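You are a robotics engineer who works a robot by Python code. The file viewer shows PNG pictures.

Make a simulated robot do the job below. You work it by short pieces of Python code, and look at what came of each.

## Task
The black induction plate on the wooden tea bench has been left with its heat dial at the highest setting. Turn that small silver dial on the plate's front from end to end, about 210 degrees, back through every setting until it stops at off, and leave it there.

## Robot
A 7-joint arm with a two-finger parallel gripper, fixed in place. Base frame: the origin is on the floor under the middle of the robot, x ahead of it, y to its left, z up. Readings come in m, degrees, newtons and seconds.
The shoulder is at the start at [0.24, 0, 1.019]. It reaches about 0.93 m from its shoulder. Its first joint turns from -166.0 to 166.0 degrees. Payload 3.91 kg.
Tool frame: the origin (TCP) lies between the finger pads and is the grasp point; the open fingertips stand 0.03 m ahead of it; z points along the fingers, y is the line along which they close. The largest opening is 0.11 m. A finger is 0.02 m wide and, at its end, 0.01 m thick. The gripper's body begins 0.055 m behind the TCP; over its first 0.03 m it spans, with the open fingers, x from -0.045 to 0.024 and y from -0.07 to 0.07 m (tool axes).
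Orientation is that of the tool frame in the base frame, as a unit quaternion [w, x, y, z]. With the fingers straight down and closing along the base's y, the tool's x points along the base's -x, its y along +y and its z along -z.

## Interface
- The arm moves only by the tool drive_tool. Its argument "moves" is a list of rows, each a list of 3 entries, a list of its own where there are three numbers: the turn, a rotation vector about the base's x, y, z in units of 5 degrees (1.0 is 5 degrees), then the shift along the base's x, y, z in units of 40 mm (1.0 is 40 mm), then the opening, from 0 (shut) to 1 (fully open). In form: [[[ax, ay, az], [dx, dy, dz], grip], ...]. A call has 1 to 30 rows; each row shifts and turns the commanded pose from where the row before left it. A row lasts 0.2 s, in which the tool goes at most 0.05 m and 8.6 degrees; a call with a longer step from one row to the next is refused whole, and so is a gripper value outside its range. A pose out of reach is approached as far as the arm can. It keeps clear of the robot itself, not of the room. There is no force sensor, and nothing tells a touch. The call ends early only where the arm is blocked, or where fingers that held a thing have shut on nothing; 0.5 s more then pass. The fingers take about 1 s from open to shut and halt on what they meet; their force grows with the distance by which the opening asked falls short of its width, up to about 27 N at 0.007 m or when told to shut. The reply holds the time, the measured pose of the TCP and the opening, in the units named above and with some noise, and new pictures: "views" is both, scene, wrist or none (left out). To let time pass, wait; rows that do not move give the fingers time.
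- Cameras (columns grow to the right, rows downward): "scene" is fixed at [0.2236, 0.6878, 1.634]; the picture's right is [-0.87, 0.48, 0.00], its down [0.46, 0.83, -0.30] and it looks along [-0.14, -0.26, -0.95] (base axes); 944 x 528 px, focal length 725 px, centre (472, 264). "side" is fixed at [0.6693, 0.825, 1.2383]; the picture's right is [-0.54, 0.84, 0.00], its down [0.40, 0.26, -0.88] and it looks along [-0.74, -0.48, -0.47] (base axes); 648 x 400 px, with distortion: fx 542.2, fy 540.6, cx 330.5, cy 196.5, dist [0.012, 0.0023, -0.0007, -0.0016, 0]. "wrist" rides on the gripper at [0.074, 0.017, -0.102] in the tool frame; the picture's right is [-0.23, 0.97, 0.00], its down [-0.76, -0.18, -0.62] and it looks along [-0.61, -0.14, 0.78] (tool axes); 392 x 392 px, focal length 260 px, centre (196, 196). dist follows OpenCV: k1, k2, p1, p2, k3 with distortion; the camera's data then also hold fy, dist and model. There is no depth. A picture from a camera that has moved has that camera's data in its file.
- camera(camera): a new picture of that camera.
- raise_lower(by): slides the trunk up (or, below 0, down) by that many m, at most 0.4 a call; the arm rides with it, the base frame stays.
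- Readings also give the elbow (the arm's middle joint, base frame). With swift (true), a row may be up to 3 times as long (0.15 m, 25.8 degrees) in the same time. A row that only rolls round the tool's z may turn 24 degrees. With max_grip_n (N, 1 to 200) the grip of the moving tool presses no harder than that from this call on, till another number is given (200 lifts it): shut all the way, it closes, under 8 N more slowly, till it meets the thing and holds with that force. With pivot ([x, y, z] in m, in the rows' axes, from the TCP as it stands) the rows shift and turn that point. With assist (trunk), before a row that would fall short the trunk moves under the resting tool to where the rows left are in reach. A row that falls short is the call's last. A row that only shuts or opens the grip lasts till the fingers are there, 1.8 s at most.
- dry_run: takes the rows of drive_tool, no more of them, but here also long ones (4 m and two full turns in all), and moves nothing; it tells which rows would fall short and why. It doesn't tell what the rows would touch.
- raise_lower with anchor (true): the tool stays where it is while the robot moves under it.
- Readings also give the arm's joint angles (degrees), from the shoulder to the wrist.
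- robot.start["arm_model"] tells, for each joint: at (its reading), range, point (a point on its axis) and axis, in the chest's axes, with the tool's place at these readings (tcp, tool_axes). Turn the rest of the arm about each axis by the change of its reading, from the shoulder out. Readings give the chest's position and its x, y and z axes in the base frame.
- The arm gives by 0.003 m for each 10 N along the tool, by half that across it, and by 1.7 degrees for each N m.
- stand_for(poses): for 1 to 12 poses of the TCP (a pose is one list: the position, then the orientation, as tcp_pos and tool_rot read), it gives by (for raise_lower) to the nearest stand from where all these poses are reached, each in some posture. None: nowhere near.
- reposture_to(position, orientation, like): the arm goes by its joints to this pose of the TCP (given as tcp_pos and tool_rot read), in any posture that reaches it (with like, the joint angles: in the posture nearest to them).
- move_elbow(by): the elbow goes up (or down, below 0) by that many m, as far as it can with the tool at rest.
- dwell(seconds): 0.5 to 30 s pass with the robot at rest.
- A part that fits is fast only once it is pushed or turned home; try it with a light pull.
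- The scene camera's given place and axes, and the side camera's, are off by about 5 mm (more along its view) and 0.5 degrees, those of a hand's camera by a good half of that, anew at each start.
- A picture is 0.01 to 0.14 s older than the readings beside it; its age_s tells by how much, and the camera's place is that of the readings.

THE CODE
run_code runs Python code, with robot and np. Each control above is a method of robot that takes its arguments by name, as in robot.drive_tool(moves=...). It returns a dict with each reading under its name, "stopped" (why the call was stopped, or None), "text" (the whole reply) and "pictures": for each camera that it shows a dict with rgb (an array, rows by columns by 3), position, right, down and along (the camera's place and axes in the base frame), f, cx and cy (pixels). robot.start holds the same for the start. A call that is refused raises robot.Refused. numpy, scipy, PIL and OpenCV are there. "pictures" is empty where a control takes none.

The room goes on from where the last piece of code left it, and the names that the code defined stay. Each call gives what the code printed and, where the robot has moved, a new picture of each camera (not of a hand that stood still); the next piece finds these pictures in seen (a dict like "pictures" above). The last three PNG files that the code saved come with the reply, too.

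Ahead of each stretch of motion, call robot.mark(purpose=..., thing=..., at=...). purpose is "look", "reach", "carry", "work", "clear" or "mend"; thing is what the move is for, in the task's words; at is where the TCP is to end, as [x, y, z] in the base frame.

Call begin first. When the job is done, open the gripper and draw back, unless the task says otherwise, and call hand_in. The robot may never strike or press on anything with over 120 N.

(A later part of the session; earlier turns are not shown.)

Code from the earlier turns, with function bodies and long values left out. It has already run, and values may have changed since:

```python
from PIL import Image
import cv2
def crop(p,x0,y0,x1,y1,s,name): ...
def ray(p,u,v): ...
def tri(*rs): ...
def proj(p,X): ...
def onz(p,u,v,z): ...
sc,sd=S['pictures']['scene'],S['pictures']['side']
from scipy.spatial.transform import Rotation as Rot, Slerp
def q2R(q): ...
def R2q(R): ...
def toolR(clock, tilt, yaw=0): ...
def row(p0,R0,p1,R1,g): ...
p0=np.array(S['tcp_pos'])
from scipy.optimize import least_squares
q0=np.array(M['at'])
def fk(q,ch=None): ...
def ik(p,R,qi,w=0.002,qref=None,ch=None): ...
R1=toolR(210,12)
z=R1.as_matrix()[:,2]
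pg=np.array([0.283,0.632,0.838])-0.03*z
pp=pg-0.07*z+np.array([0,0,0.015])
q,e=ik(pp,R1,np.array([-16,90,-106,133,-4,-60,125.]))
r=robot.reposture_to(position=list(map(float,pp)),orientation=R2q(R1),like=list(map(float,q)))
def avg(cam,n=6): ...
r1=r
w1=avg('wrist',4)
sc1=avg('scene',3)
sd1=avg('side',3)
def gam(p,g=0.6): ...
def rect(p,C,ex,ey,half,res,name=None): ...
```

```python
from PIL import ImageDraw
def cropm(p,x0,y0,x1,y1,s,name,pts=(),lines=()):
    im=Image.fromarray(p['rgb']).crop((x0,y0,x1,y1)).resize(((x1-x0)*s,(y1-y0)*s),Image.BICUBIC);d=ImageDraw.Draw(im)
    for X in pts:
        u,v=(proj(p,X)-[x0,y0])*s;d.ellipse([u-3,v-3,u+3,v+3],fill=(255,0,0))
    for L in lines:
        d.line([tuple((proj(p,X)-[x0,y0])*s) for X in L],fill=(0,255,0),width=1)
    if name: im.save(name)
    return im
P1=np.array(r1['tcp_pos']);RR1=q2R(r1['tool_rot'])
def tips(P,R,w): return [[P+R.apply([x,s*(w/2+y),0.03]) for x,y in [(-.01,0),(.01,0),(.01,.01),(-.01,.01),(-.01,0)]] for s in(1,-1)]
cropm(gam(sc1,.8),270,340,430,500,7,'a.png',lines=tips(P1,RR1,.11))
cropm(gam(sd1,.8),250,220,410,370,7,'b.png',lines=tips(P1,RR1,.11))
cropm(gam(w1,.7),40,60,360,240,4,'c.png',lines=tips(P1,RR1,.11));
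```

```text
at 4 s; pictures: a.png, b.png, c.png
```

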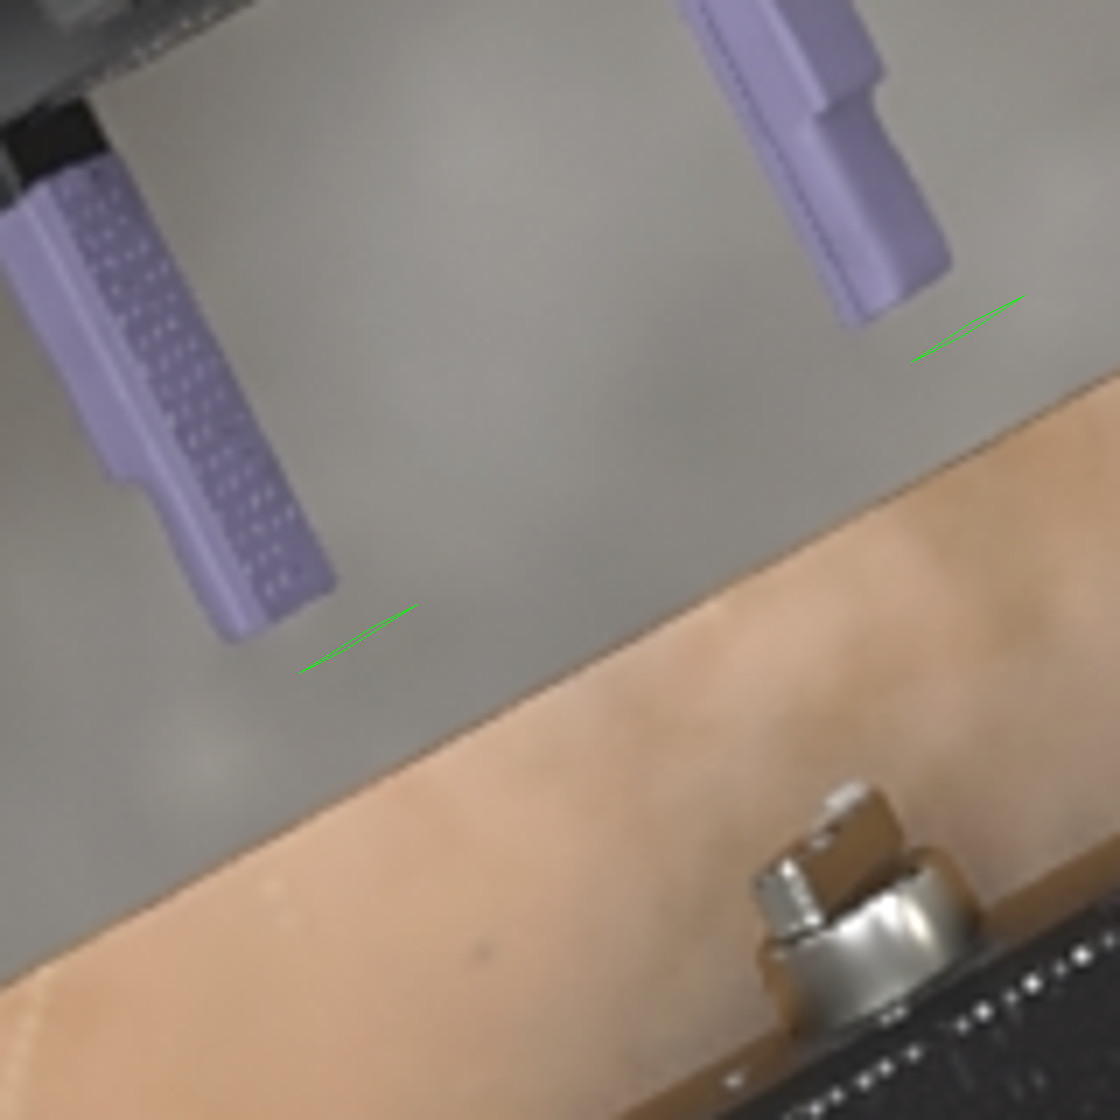

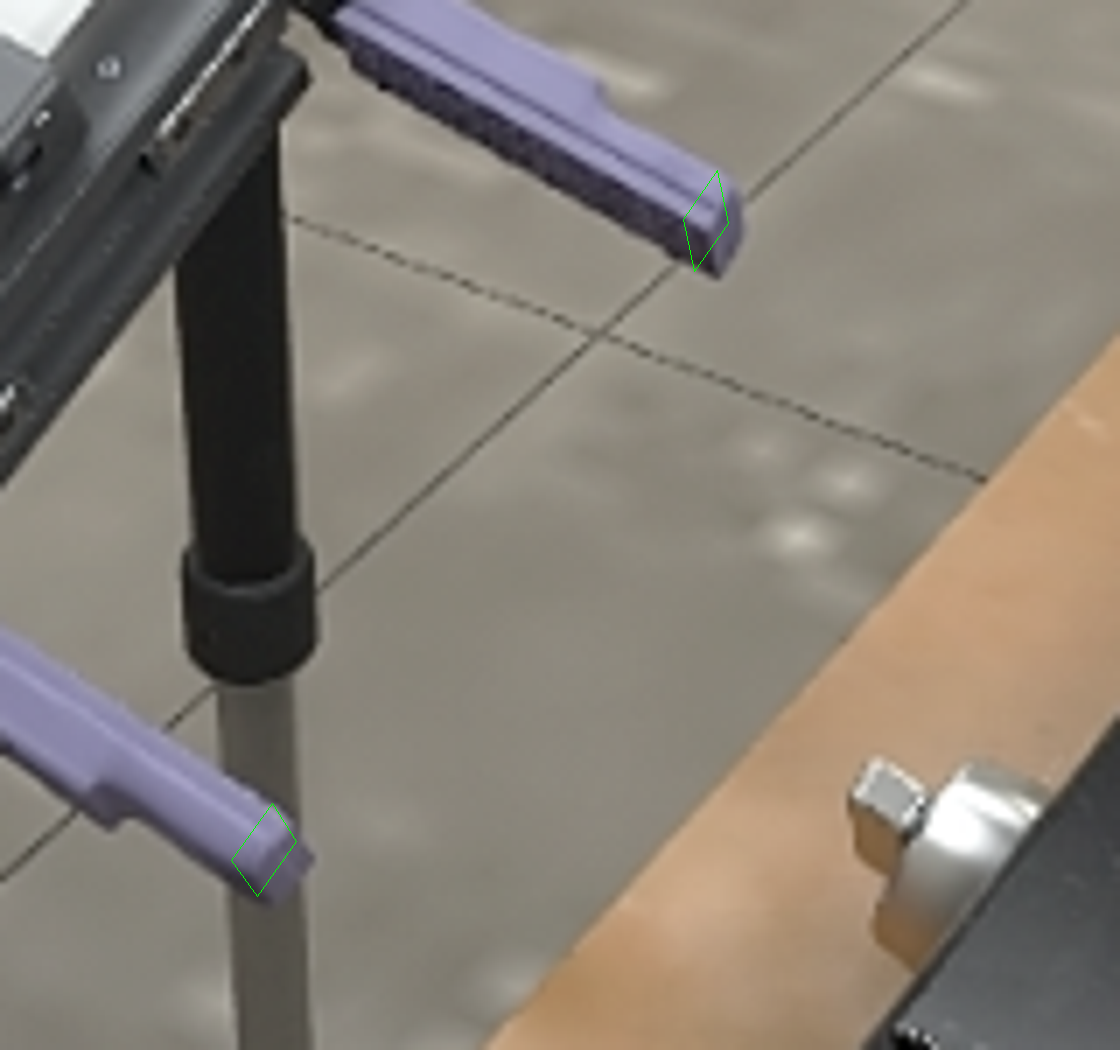

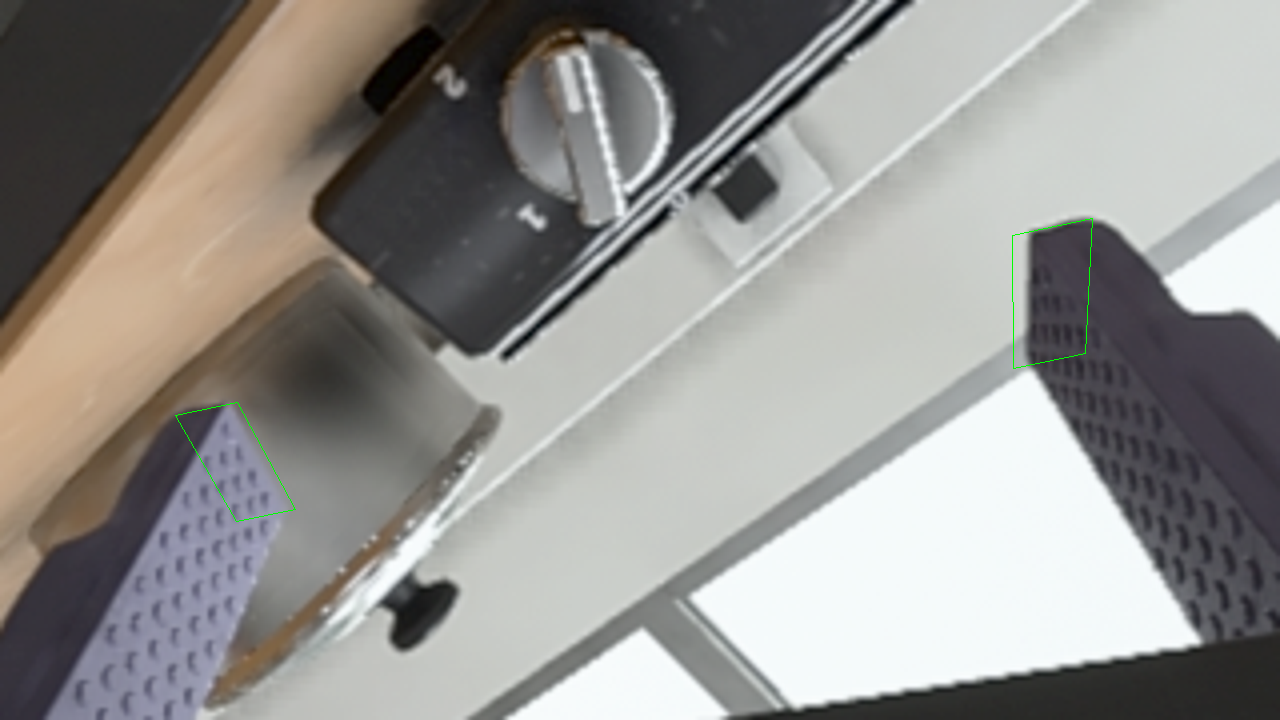

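```python
def adj(p,d):
    B=np.c_[p['right'],p['down'],p['along']];a=dict(p)
    B2=B@Rot.from_rotvec(np.radians(d[3:6])).as_matrix()
    a['position']=p['position']+B@(np.array(d[:3])*1e-3);a['right'],a['down'],a['along']=B2.T
    return a
names=['cx','cy','cz','tilt','yaw','clk','rad','L','W','H','D','RL','gap','fw']
x0=np.r_[np.zeros(18),282,632,835,12,0,210,16.5,16,4,10,17,27,112,19.5]
def model(x):
    m=dict(zip(names,x[18:]));C=x[18:21]*1e-3
    Rk=toolR(m['clk'],m['tilt'],m['yaw'])
    K=lambda a,b,c:C+Rk.apply([a,b,c])*1e-3   # x to pointer, y across, z into plate
    Lb=lambda k:C+toolR(70*k,m['tilt'],m['yaw']).apply([m['RL'],0,m['D']])*1e-3
    return m,C,Rk,K,Lb
def circ_res(p,K,rad,zz,uv):
    th=np.linspace(0,2*np.pi,361);C=K(0,0,zz);ex=K(rad,0,zz)-C;ey=K(0,rad,zz)-C
    U=proj(p,C+np.cos(th)[:,None]*ex+np.sin(th)[:,None]*ey).T
    out=[]
    for u in uv:
        i=min(np.argmin(np.linalg.norm(U-u,axis=1)),359);t=U[i+1]-U[i];t/=np.linalg.norm(t);out.append(t[0]*(u-U[i])[1]-t[1]*(u-U[i])[0])
    return np.array(out)
def line_res(p,A,B,uv):
    a,b=proj(p,A),proj(p,B);t=(b-a)/np.linalg.norm(b-a)
    return np.array([t[0]*(u-a)[1]-t[1]*(u-a)[0] for u in uv])
W1=lambda u,v:np.array([135+u/10,35+v/10]);SC=lambda u,v:np.array([350+u/10,430+v/10]);SD=lambda u,v:np.array([350+u/12,305+v/12])
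def res(x,extra=None):
    a,b,w=adj(sc1,x[:6]),adj(sd1,x[6:12]),adj(w1,x[12:18]);m,C,Rk,K,Lb=model(x);o=[]
    o+=[x[:6]/[5,5,8,.5,.5,.5],x[6:12]/[5,5,8,.5,.5,.5],x[12:18]/[3,3,4,.3,.3,.3]]
    T=lambda X:P1+RR1.apply(np.array(X)*1e-3);g=m['gap']/2;fw=m['fw']/2
    o+=[(proj(a,T([0,g+4.5,30]))-[399.1,382.7])/.7,(proj(a,T([0,-g-4.5,30]))-[310.4,427.9])/.7,(proj(b,T([0,g+4.5,30]))-[353.4,252.7])/.7,(proj(b,T([0,-g-4.5,30]))-[290.3,343.1])/.7]
    for X,u in [([fw,g,30],(298,118.3)),([-fw,g,30],(296.8,150.5)),([fw,-g,30],(98,160.8)),([-fw,-g,30],(111,188.3))]: o.append((proj(w,T(X))-u)/1.)
    for k,u in enumerate([(748,757),(384,795),(176,455),(430,118)]): o.append((proj(w,Lb(k))-W1(*u))/.5)
    o+=[(proj(a,Lb(0))-SC(477,548))/.4,(proj(a,Lb(1))-SC(248,643))/.4]
    L,W,H=m['L'],m['W'],m['H']
    for X,u in [((L,-W,-H),(422,385)),((L,W,-H),(517,366)),((-L,W,-H),(618,792)),((-L,-W,-H),(512,818))]: o.append((proj(w,K(*X))-W1(*u))/.8)
    o.append(circ_res(w,K,m['rad'],0,[W1(*u) for u in [(303,530),(735,540),(540,320),(480,752),(680,395),(360,675),(680,685),(350,410)]])/.6)
    for X,u in [((-L,-W,-H),(270,362)),((-L,W,-H),(330,330)),((-L,-W,0),(315,445)),((-L,W,0),(380,415)),((L,W,-H),(450,215))]: o.append((proj(a,K(*X))-SC(*u))/.8)
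    for X,u in [((-L,W,-H),(303,278)),((-L,-W,-H),(255,345)),((-L,-W,0),(352,405)),((-L,W,0),(398,342)),((L,-W,-H),(268,440))]: o.append((proj(b,K(*X))-SD(*u))/.8)
    # plate's top front edge gives the yaw
    e1,e2=onz(a,358.8,514.0,0.862),onz(a,562.5,396.5,0.862);d=e1-e2
    o.append([(np.degrees(np.arctan2(d[1],d[0]))-m['yaw'])/.2,(m['gap']-111)/2,(m['fw']-19.5)/1])
    if extra: o+=extra(x)
    return np.concatenate([np.ravel(i) for i in o])
s=least_squares(res,x0);xs=s.x;cov=np.linalg.inv(s.jac.T@s.jac)
print(xs[:18].reshape(3,6));print({n:(round(v,2),round(e,2)) for n,v,e in zip(names,xs[18:],np.sqrt(np.diag(cov))[18:])});print(s.fun.round(1))
def dial_lines(x):
    m,C,Rk,K,Lb=model(x);L,W,H=m['L'],m['W'],m['H'];th=np.linspace(0,2*np.pi,50)
    ls=[[K(m['rad']*np.cos(t),m['rad']*np.sin(t),zz) for t in th] for zz in (0,m['D'])]
    cs=[(L,W),(L,-W),(-L,-W),(-L,W),(L,W)]
    ls+=[[K(a,b,zz) for a,b in cs] for zz in (0,-H)]+[[K(a,b,0),K(a,b,-H)] for a,b in cs]
    return dict(lines=ls,pts=[Lb(k) for k in range(4)])
cropm(adj(sc1,xs[:6]),350,430,450,520,10,'a.png',**dial_lines(xs))
cropm(adj(sd1,xs[6:12]),350,305,430,385,12,'b.png',**dial_lines(xs))
cropm(gam(adj(w1,xs[12:18])),135,35,235,135,10,'c.png',**dial_lines(xs));
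```

```text
[[ 2.3251  2.0815  3.119  -0.1824  0.5775 -0.0894]
 [-1.54   -0.9487 -2.2959  0.083  -0.1072  0.0404]
 [-0.7568  0.0239  1.9519  0.0464  0.1132 -0.0558]]
{'cx': (np.float64(279.5), np.float64(0.4)), 'cy': (np.float64(634.43), np.float64(0.76)), 'cz': (np.float64(836.78), np.float64(0.52)), 'tilt': (np.float64(12.68), np.float64(0.67)), 'yaw': (np.float64(0.09), np.float64(0.34)), 'clk': (np.float64(210.35), np.float64(0.82)), 'rad': (np.float64(16.27), np.float64(0.21)), 'L': (np.float64(15.56), np.float64(0.29)), 'W': (np.float64(3.76), np.float64(0.21)), 'H': (np.float64(10.45), np.float64(0.5)), 'D': (np.float64(14.06), np.float64(0.52)), 'RL': (np.float64(27.99), np.float64(0.29)), 'gap': (np.float64(112.14), np.float64(0.99)), 'fw': (np.float64(19.41), np.float64(0.55))}
[ 0.5  0.4  0.4 -0.4  1.2 -0.2 -0.3 -0.2 -0.3  0.2 -0.2  0.1 -0.3  0.
  0.5  0.2  0.4 -0.2 -0.6  0.1 -0.1 -0.1  0.2 -0.1 -0.1  0.1 -0.3 -0.1
  0.5  0.4 -0.5  0.2  0.7 -1.   0.7 -1.7 -0.1  0.8  0.  -0.1  0.5 -0.7
  0.3 -0.4  0.4 -0.5 -1.2  0.6 -0.1 -0.2 -0.6 -0.3  0.8 -1.  -0.8 -0.3
 -0.7  0.9 -0.6  0.9  0.7  0.2 -0.1 -0.4 -0.6  0.4  0.2  0.5 -0.9  1.1
  0.9  0.3 -0.5 -0.5 -0.4  0.1  0.3  0.7  0.3 -0.4  0.1  0.1  0.3  0.6
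 -0.1]
at 4 s; pictures: a.png, b.png, c.png
```

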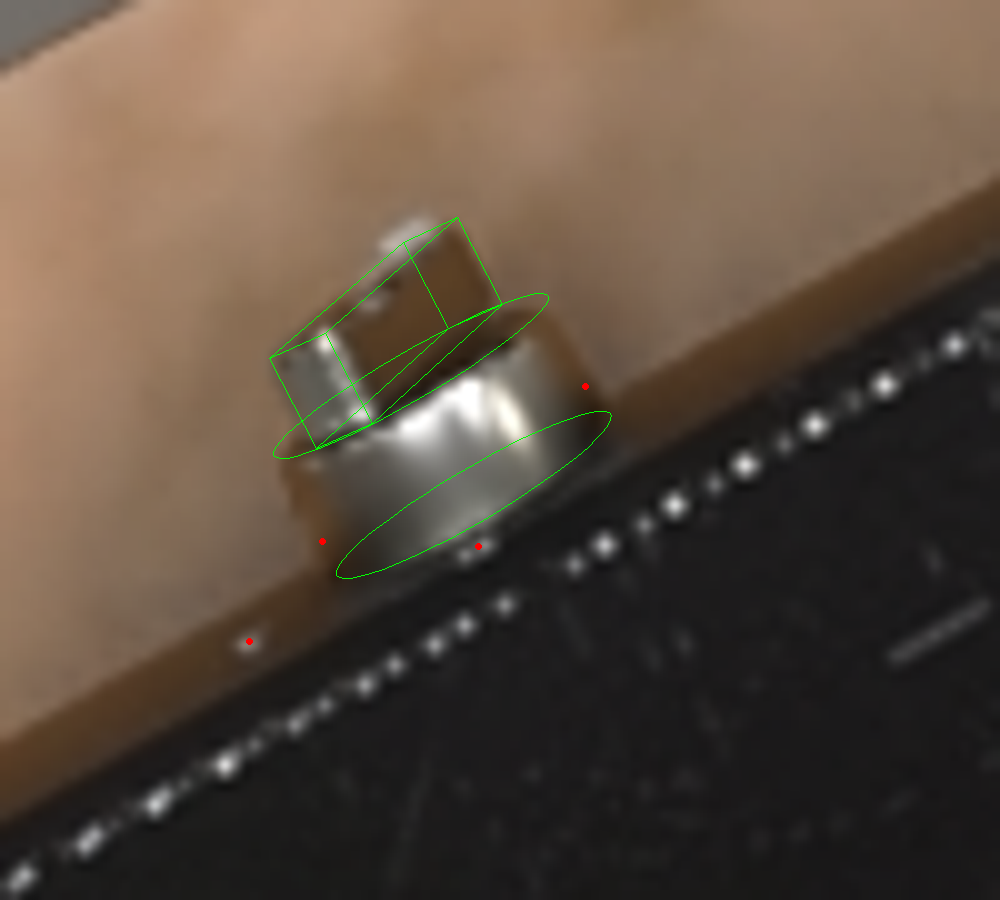

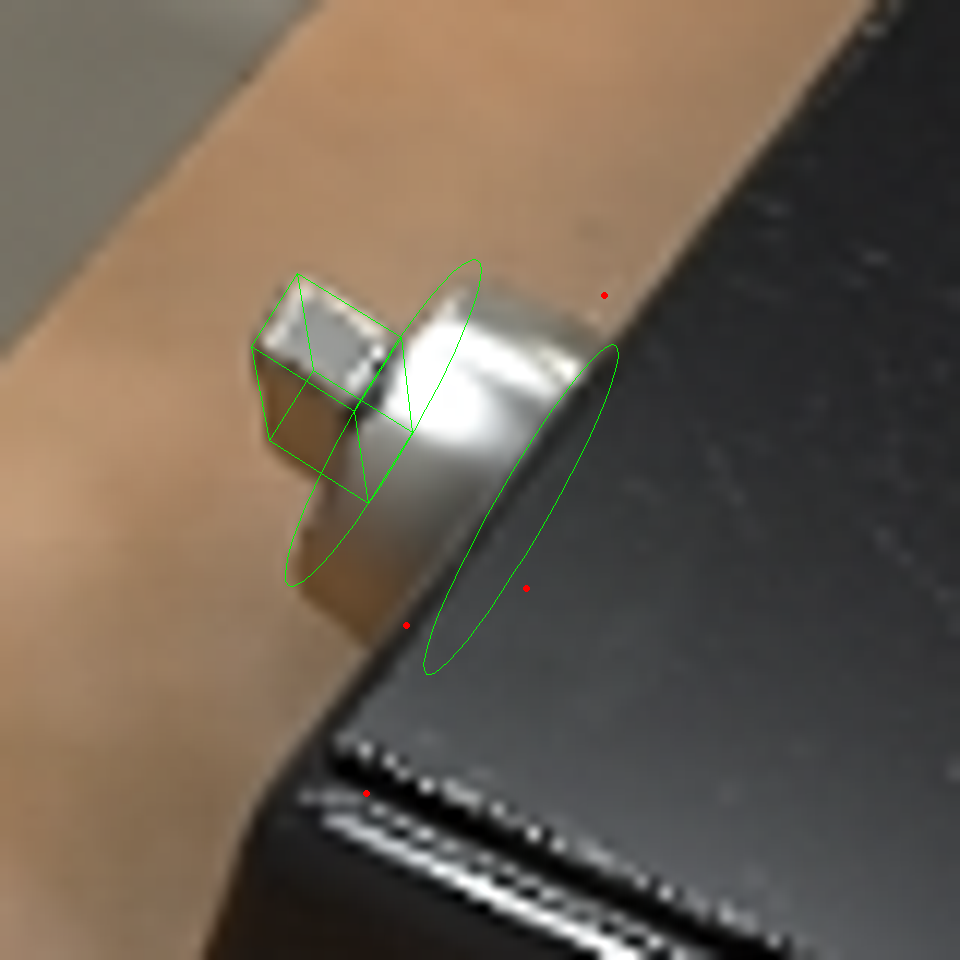

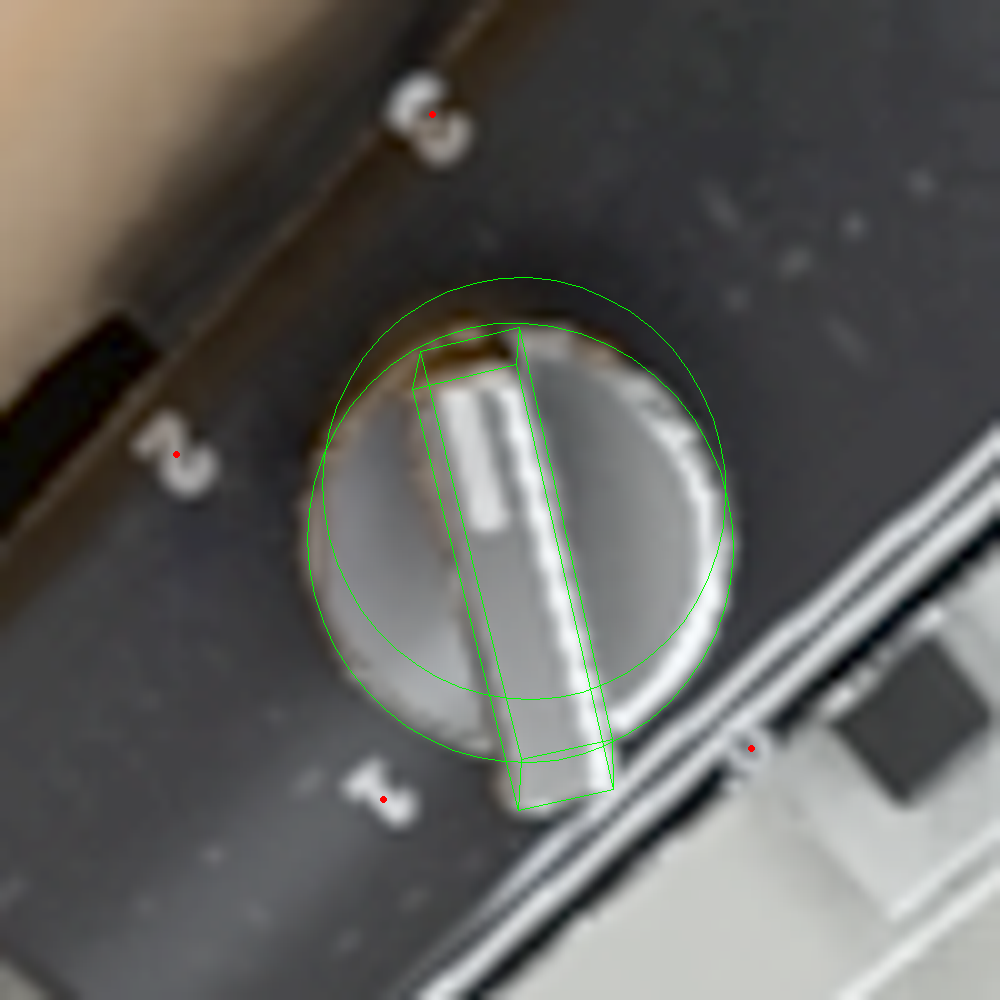

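```python
m,C,Rk,K,Lb=model(xs);zk=Rk.as_matrix()[:,2]
def path(pa,Ra,pb,Rb,ga,gb,n):
    sl=Slerp([0,1],Rot.concatenate([Ra,Rb]));t=np.linspace(0,1,n+1);u=t*t*(3-2*t)
    return [row(pa+(pb-pa)*u[i],sl(u[i]),pa+(pb-pa)*u[i+1],sl(u[i+1]),ga+(gb-ga)*min(1,t[i+1]*1.3)) for i in range(n)]
Rg=toolR(210,m['tilt'],m['yaw'])
p2=C-0.048*zk
rows=path(P1,RR1,p2,Rg,1,0.25,6)
print(robot.dry_run(moves=rows+[row(p2,Rg,C-0.0315*zk,Rg,0.25)]+[[list(map(float,-zk*3.6)),[0,0,0],0.25]]*12)['text'])
robot.mark(purpose="reach",thing="silver heat dial",at=list(map(float,C-0.0315*zk)))
r2=robot.drive_tool(moves=rows);print(r2['text'],p2,R2q(Rg))
w2=avg('wrist',4);sc2=avg('scene',3);sd2=avg('side',3)
P2=np.array(r2['tcp_pos']);RR2=q2R(r2['tool_rot'])
def show(x,a,b,w,P,R,gw):
    dl=dial_lines(x);dl['lines']+=tips(P,R,gw)
    cropm(adj(a,x[:6]),330,410,450,520,8,'a.png',**dl)
    cropm(adj(b,x[6:12]),330,295,430,385,10,'b.png',**dl)
    cropm(gam(adj(w,x[12:18])),115,70,275,230,7,'c.png',**dl)
show(xs,sc2,sd2,w2,P2,RR2,r2['grip_width'])
```

```text
every row is in reach
time_s: 5.7
tcp_pos: [0.2795, 0.5885, 0.8485]
tool_rot: [0.31, -0.391, 0.676, 0.542]
grip_width: 0.0278
joint angles: [-21.2, 78.8, -104.6, 122.0, -6.1, -54.8, 118.9]
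elbow: [0.5522, 0.1571, 0.9437]
joints allow a turn about the tool's z of: [130.0, -350.0]
trunk travel left (down, up): [-0.534, 0.148]
chest position: [0.1397, -0.0013, 1.0206]
chest axes: [[1.0, 0.0, 0.0], [0.0, 1.0, 0.0], [0.0, 0.0, 1.0]] [0.2796 0.5876 0.8473] [0.3119245080903789, -0.39096606418967084, 0.6759320287327665, 0.5412619794866623]
at 6 s; pictures: scene, wrist, side, a.png, b.png, c.png
```

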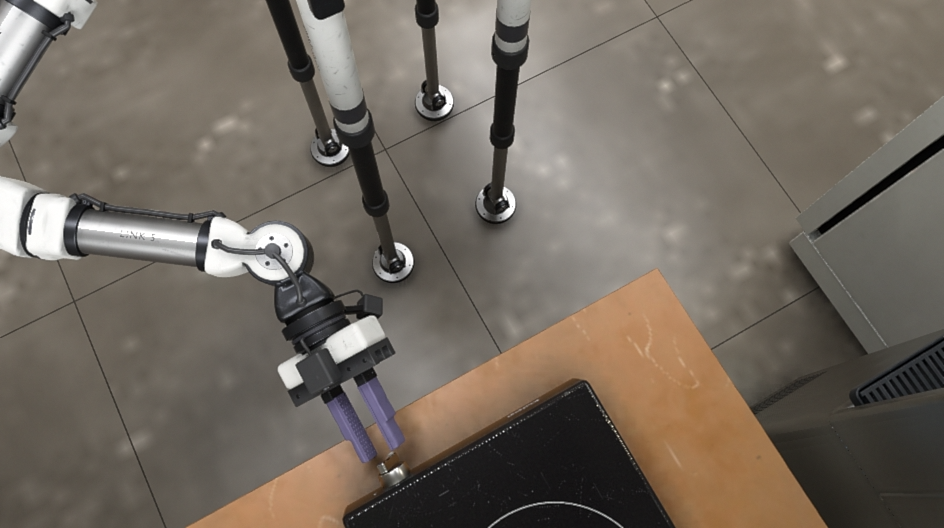

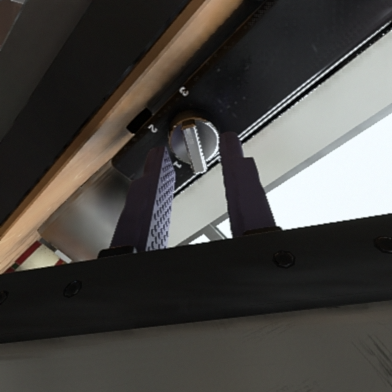

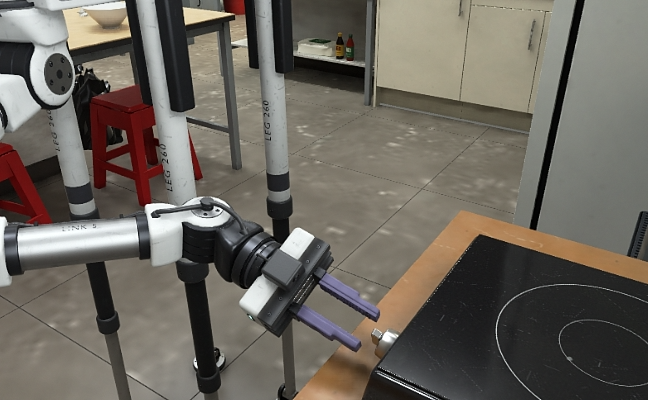

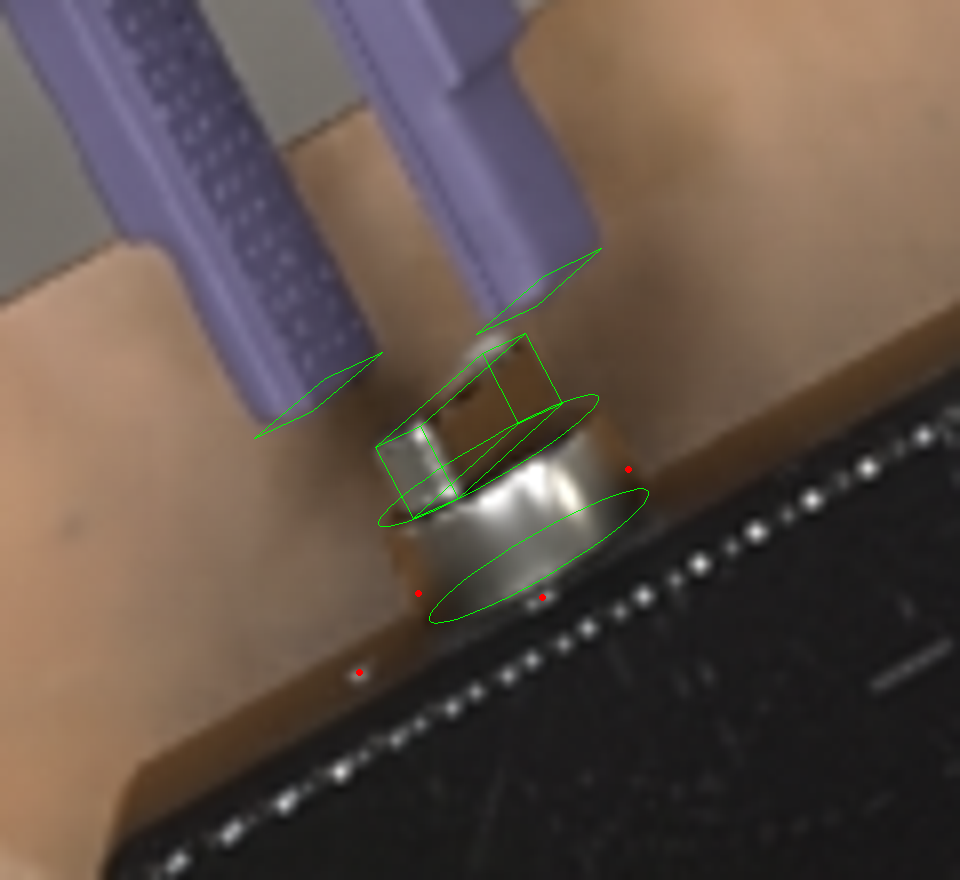

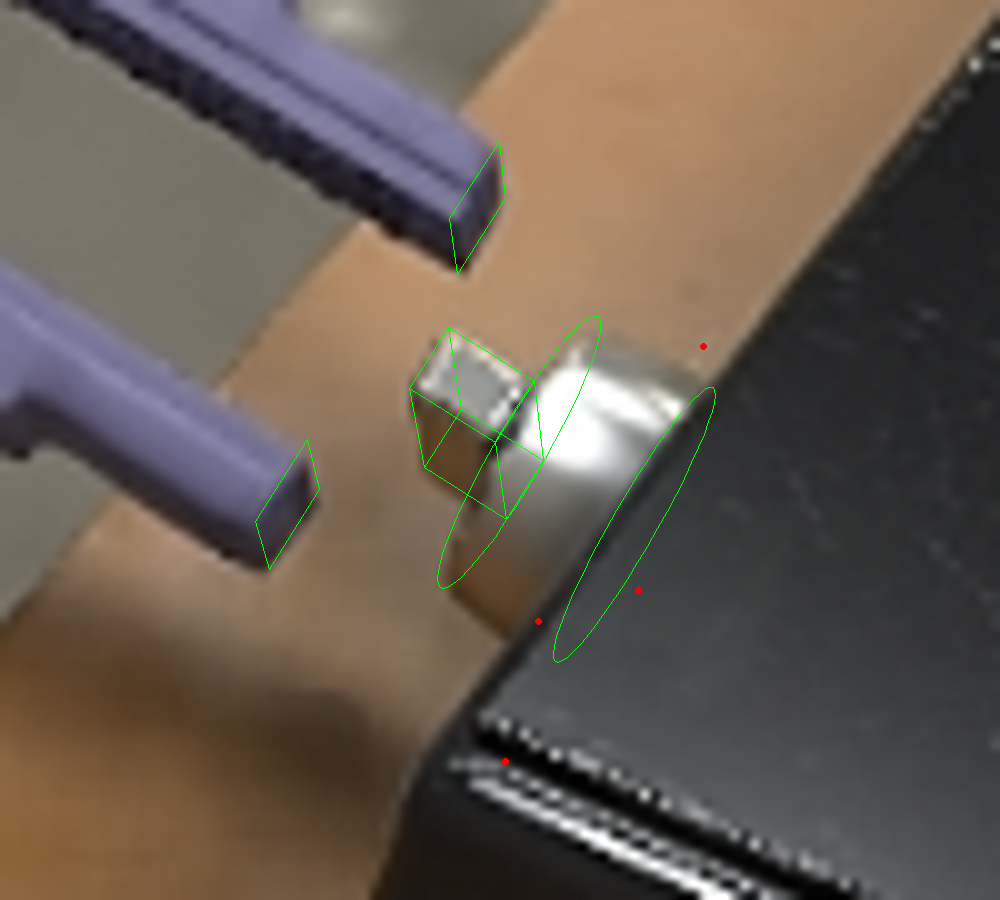

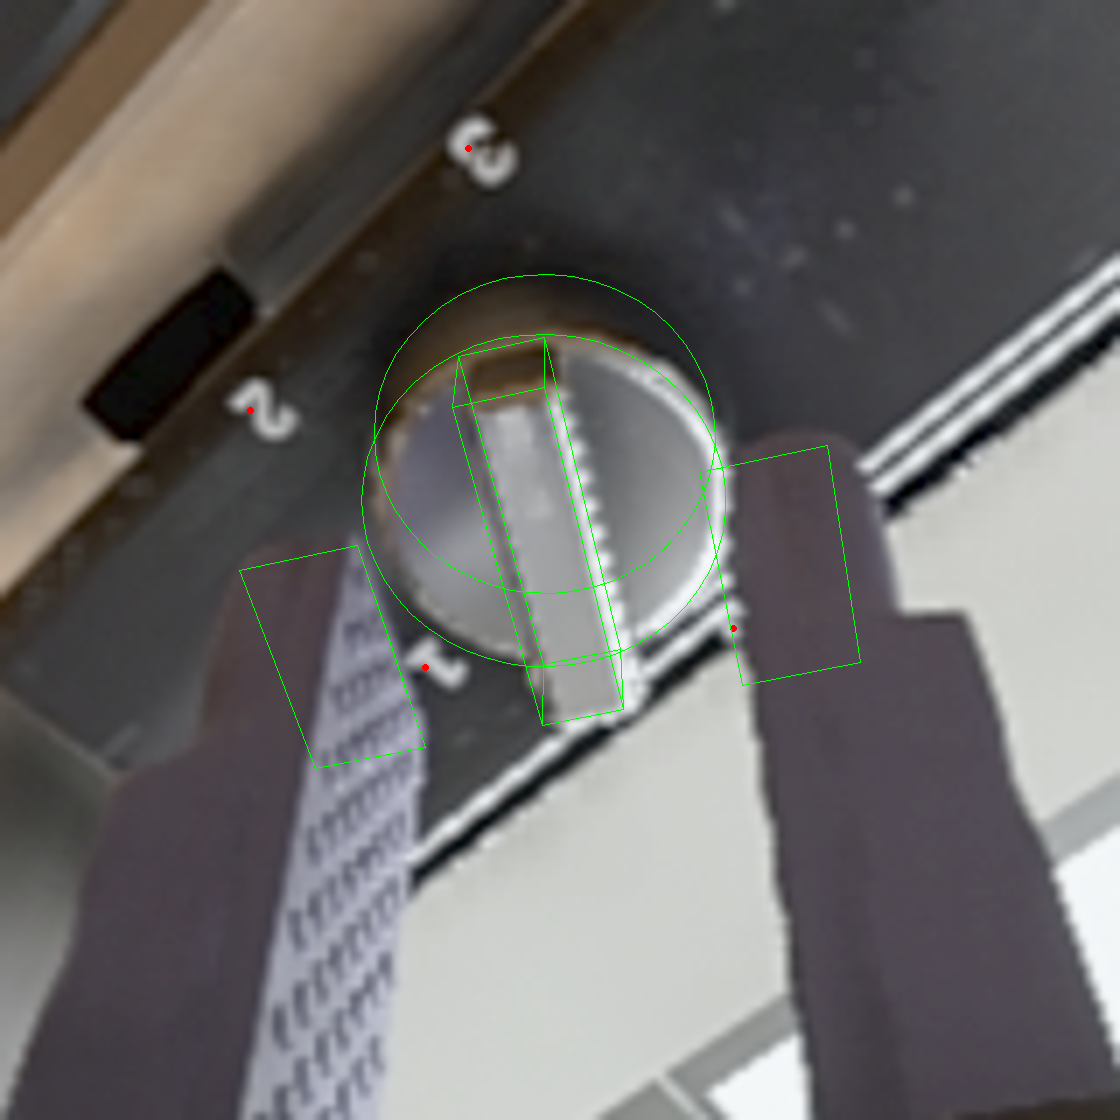

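```python
print(robot.camera(camera='wrist')['text'])
W2=lambda u,v:np.array([115+u/7,70+v/7])
def extra(x):
    a,b,w=adj(sc1,x[:6]),adj(sd1,x[6:12]),adj(w2,x[12:18]);m,C,Rk,K,Lb=model(x);o=[]
    dp=x[32:35]*1e-3;w['position']=w['position']+dp;o.append(x[32:35]/0.6)
    T=lambda X:P2+dp+RR2.apply(np.array(X)*1e-3);g=(27.8+m['gap']-110)/2;fw=m['fw']/2
    for k,u in [(1,(438,664)),(2,(263,410)),(3,(483,152))]: o.append((proj(w,Lb(k))-W2(*u))/.5)
    L,W,H=m['L'],m['W'],m['H']
    for X,u in [((L,-W,-H),(466,410)),((L,W,-H),(562,390)),((-L,W,-H),(643,712)),((-L,-W,-H),(552,730))]: o.append((proj(w,K(*X))-W2(*u))/.9)
    o.append(circ_res(w,K,m['rad'],0,[W2(*u) for u in [(372,490),(735,480),(570,330),(680,385),(430,385),(500,660),(670,632),(420,612)]])/.7)
    for X,u in [([fw,g,30],(728,455)),([fw,-g,30],(357,532)),([-fw,-g,30],(428,730))]: o.append((proj(w,T(X))-W2(*u))/1.2)
    o+=[(proj(a,T([0,g+4.5,30]))-[330+545/8,410+288/8])/.6,(proj(a,T([0,-g-4.5,30]))-[330+321/8,410+393/8])/.6,(proj(b,T([0,g+4.5,30]))-[330+47.9,295+21.0])/.6,(proj(b,T([0,-g-4.5,30]))-[330+28.5,295+51.2])/.6]
    return o
s=least_squares(res,np.r_[xs,0,0,0],args=(extra,));x2=s.x;cov=np.linalg.inv(s.jac.T@s.jac)
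print(x2[:18].reshape(3,6),x2[32:]);print({n:(round(float(v),2),round(float(e),2)) for n,v,e in zip(names,x2[18:],np.sqrt(np.diag(cov))[18:])});print(s.fun.round(1))
m,C,Rk,K,Lb=model(x2)
print('dial in tool',RR2.inv().apply(C-P2-x2[32:35]*1e-3)*1e3)
print(RR2.inv().apply(w2['position']-P2),RR1.inv().apply(w1['position']-P1))
```

```text
taken
[[ 2.4727  1.9767  3.5676 -0.2155  0.5409 -0.0524]
 [-1.6047 -0.9058 -0.9808  0.0575 -0.1072  0.084 ]
 [-2.0179  0.4143  2.0751  0.0041  0.4037  0.0246]] [ 0.4298 -0.2758 -0.5867]
{'cx': (279.94, 0.34), 'cy': (634.43, 0.59), 'cz': (837.14, 0.42), 'tilt': (12.5, 0.55), 'yaw': (0.09, 0.32), 'clk': (210.29, 0.63), 'rad': (16.29, 0.15), 'L': (15.58, 0.22), 'W': (3.86, 0.16), 'H': (10.56, 0.42), 'D': (14.19, 0.42), 'RL': (27.88, 0.21), 'gap': (111.79, 0.54), 'fw': (19.6, 0.47)}
[ 0.5  0.4  0.4 -0.4  1.1 -0.1 -0.3 -0.2 -0.1  0.1 -0.2  0.2 -0.7  0.1
  0.5  0.   1.3  0.1 -0.2 -0.1  0.6 -0.4  0.3 -0.2  0.2 -0.   0.3 -1.2
  0.9 -0.4  0.2 -0.9  1.5 -1.6  0.4 -1.9 -0.   0.5  0.4 -0.3  0.9 -0.4
  0.4 -0.3  0.7 -0.3 -1.2  0.6  0.3 -0.3 -0.3 -0.3  0.8 -0.9 -0.9 -0.2
 -0.6  0.9 -0.5  0.9  0.8  0.2 -0.3 -0.5 -0.6  0.2  0.1  0.5 -0.8  1.
  1.   0.1 -0.6 -0.7 -0.5  0.1  0.3  0.7  0.5 -0.6  0.1  0.2  0.2  0.4
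  0.1  0.7 -0.5 -1.  -0.7  0.9 -0.   0.5 -0.4 -0.3 -0.1 -0.1 -0.4 -0.2
 -1.  -0.2  0.2 -0.5 -0.4  0.2 -1.2  0.7  0.6 -0.  -0.2  0.  -1.2  1.3
 -0.4  1.4 -0.9  1.4 -0.7  0.1 -0.9  0.3 -0.1  0.1 -0.1  0.4]
dial in tool [ 0.1772 -0.3762 47.4403]
[ 0.0749  0.0188 -0.1024] [ 0.0732  0.0177 -0.1014]
at 6 s; pictures: none, as the robot has not moved
```

```python
d=RR2.apply(np.array([0.15,-0.3,15.6])*1e-3)
robot.mark(purpose="reach",thing="silver heat dial",at=list(map(float,P2+d)))
rows=[[[0,0,0],list(map(float,d*f/0.04)),0.25] for f in (0.35,0.45,0.2)]+[[[0,0,0],[0,0,0],0.0]]
r3=robot.drive_tool(moves=rows,max_grip_n=16);print(r3['text'])
w3=avg('wrist',3);sc3=avg('scene',2);sd3=avg('side',2)
P3=np.array(r3['tcp_pos']);RR3=q2R(r3['tool_rot'])
show(x2,sc3,sd3,w3,P3,RR3,r3['grip_width']);print(RR3.inv().apply(C-P3)*1e3)
```

```text
time_s: 8.5
tcp_pos: [0.28, 0.6037, 0.8443]
tool_rot: [0.311, -0.391, 0.677, 0.541]
grip_width: 0.009
joint angles: [-23.1, 79.3, -104.3, 119.0, -5.6, -53.7, 119.4]
elbow: [0.5514, 0.1685, 0.9459]
joints allow a turn about the tool's z of: [130.0, -350.0]
trunk travel left (down, up): [-0.534, 0.148]
chest position: [0.14, 0.0003, 1.0193]
chest axes: [[1.0, 0.0, -0.0001], [0.0, 1.0, -0.0001], [0.0001, 0.0001, 1.0]]
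[ 0.1456 -0.0891 31.5497]
at 9 s; pictures: scene, wrist, side, a.png, b.png, c.png
```

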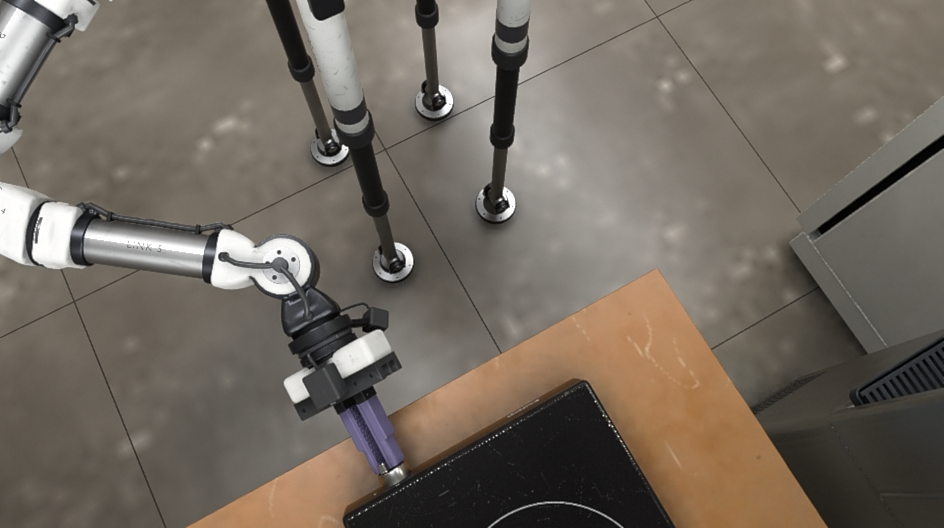

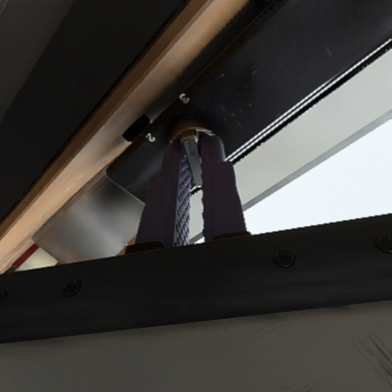

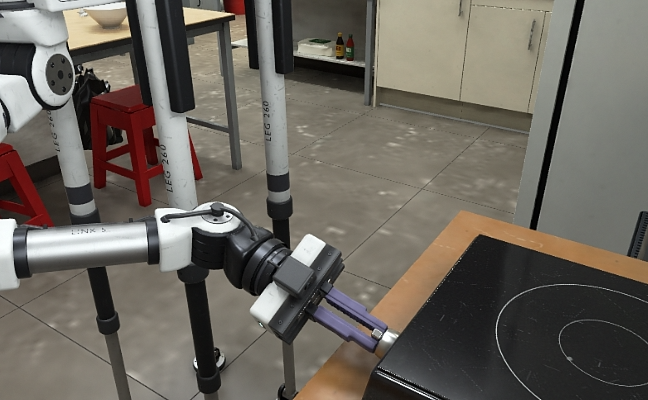

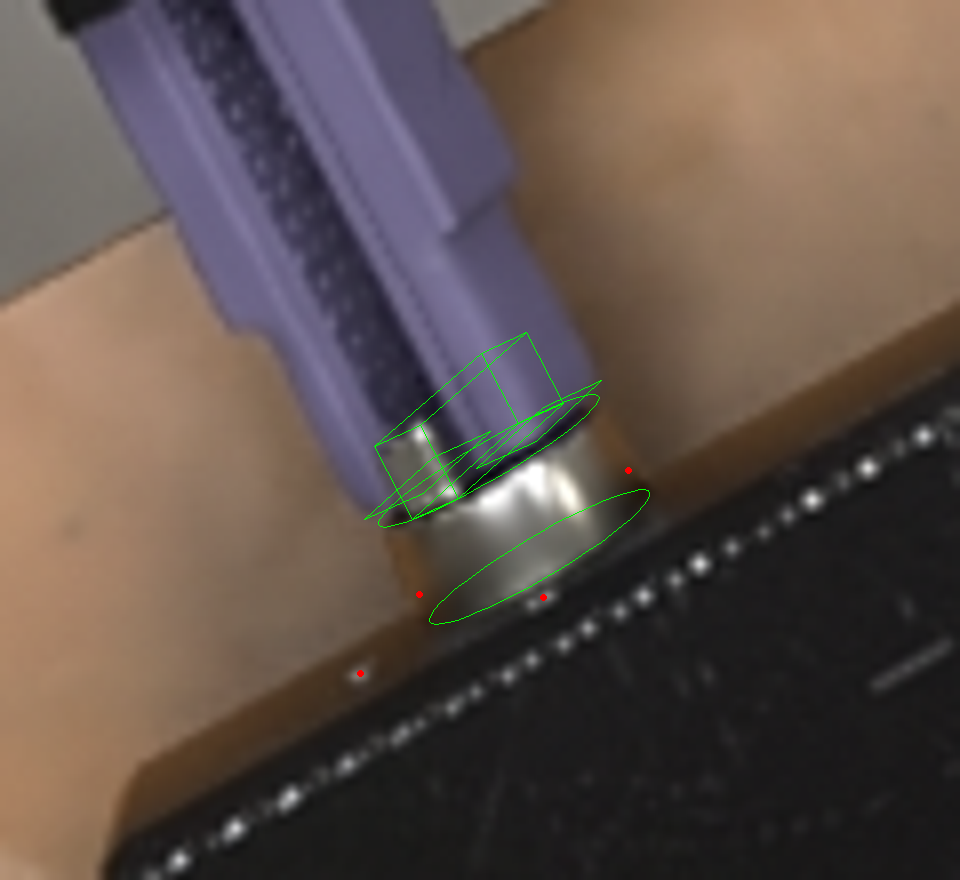

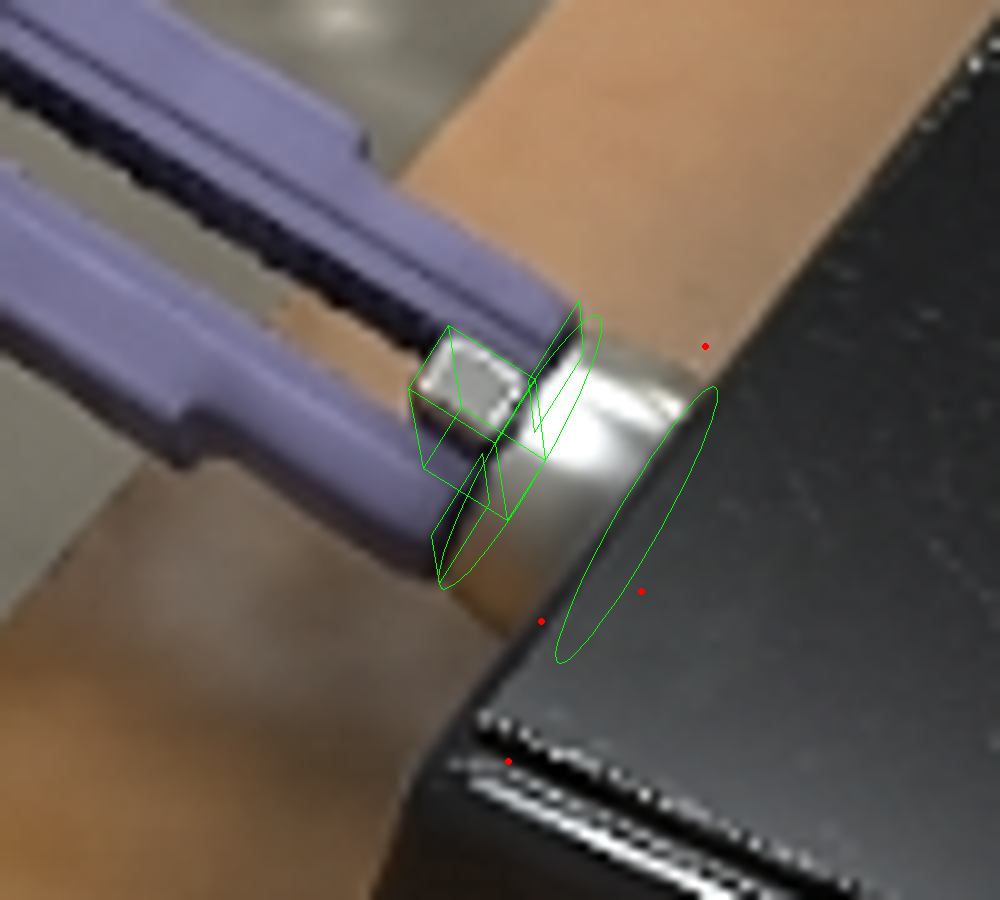

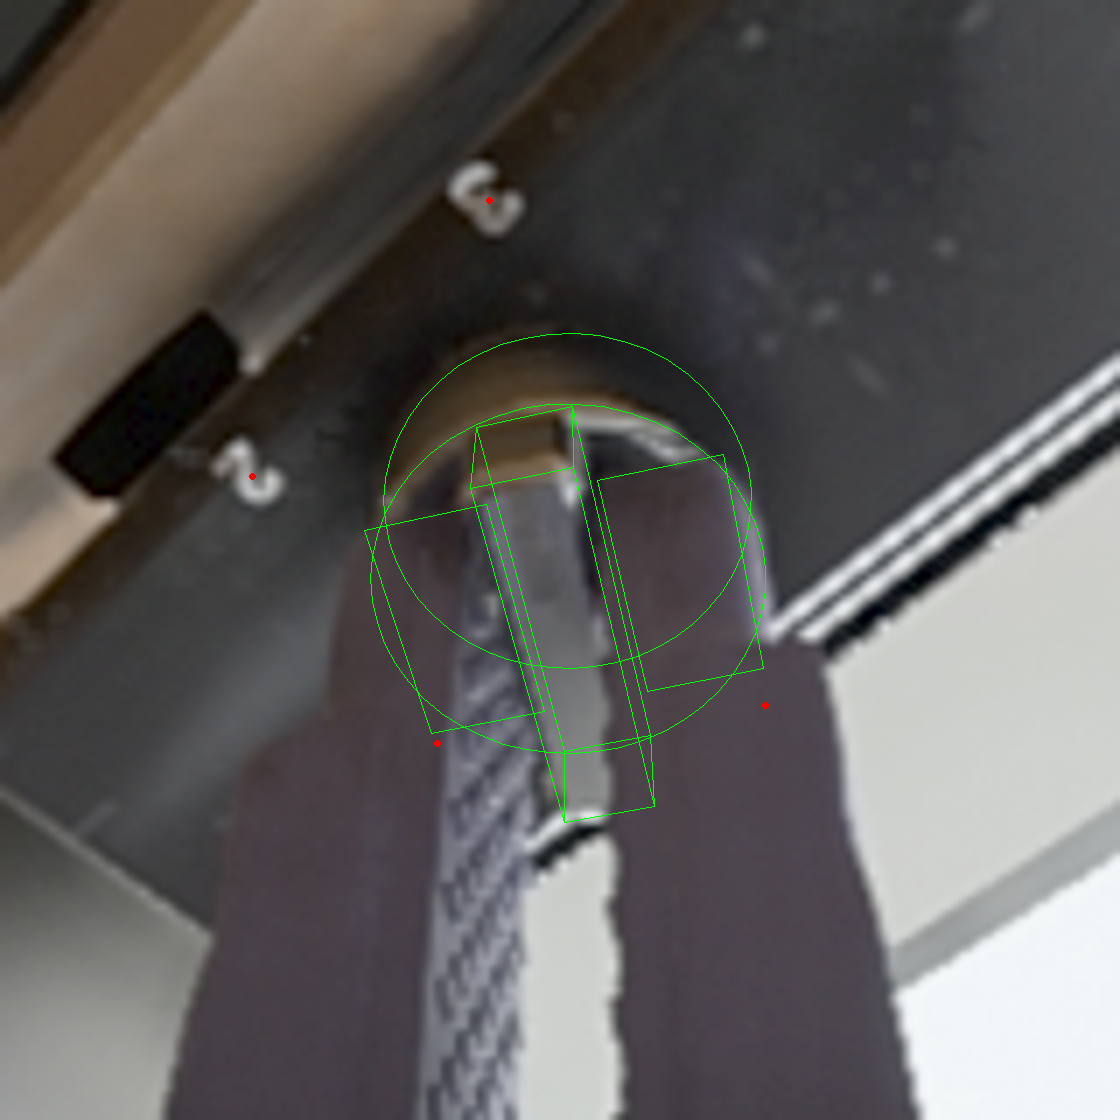

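```python
ax=(RR3.as_matrix()[:,2]+RR2.as_matrix()[:,2]+Rg.as_matrix()[:,2]);ax/=np.linalg.norm(ax);print(ax)
def roll(steps,g=0.0): return [[list(map(float,-ax*a/5)),[0,0,0],g] for a in steps]
def clock(r):
    x=q2R(r['tool_rot']).as_matrix()[:,0];B=toolR(0,m['tilt'],m['yaw']).as_matrix();return np.degrees(np.arctan2(x@B[:,1],x@B[:,0]))
robot.mark(purpose="work",thing="silver heat dial",at=list(map(float,P3)))
r4=robot.drive_tool(moves=roll([4,7,8.5,8.5,8.5,8.5,8.5,8.5,8]));print(r4['text'],clock(r3),clock(r4))
def check(r,clk=None):
    x=x2.copy();x[18+5]=clock(r) if clk is None else clk
    ps=avg('scene',2),avg('side',2),avg('wrist',3)
    show(x,*ps,np.array(r['tcp_pos']),q2R(r['tool_rot']),r['grip_width']);print(q2R(r['tool_rot']).inv().apply(C-r['tcp_pos'])*1e3);return ps
ps4=check(r4)
```

```text
[-0.0027  0.9754 -0.2204]
time_s: 10.8
tcp_pos: [0.28, 0.6036, 0.8443]
tool_rot: [-0.565, 0.708, -0.33, -0.266]
grip_width: 0.009
joint angles: [-34.3, 105.9, -122.2, 119.1, -8.5, -57.4, 84.3]
elbow: [0.512, 0.223, 1.0965]
joints allow a turn about the tool's z of: [200.0, -280.0]
trunk travel left (down, up): [-0.534, 0.148]
chest position: [0.1401, 0.0003, 1.0189]
chest axes: [[1.0, 0.0, -0.0001], [0.0, 1.0, -0.0001], [0.0001, 0.0001, 1.0]] -149.9061460047709 140.17306083987617
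[ 0.191   0.0799 31.6469]
at 11 s; pictures: scene, wrist, side, a.png, b.png, c.png
```

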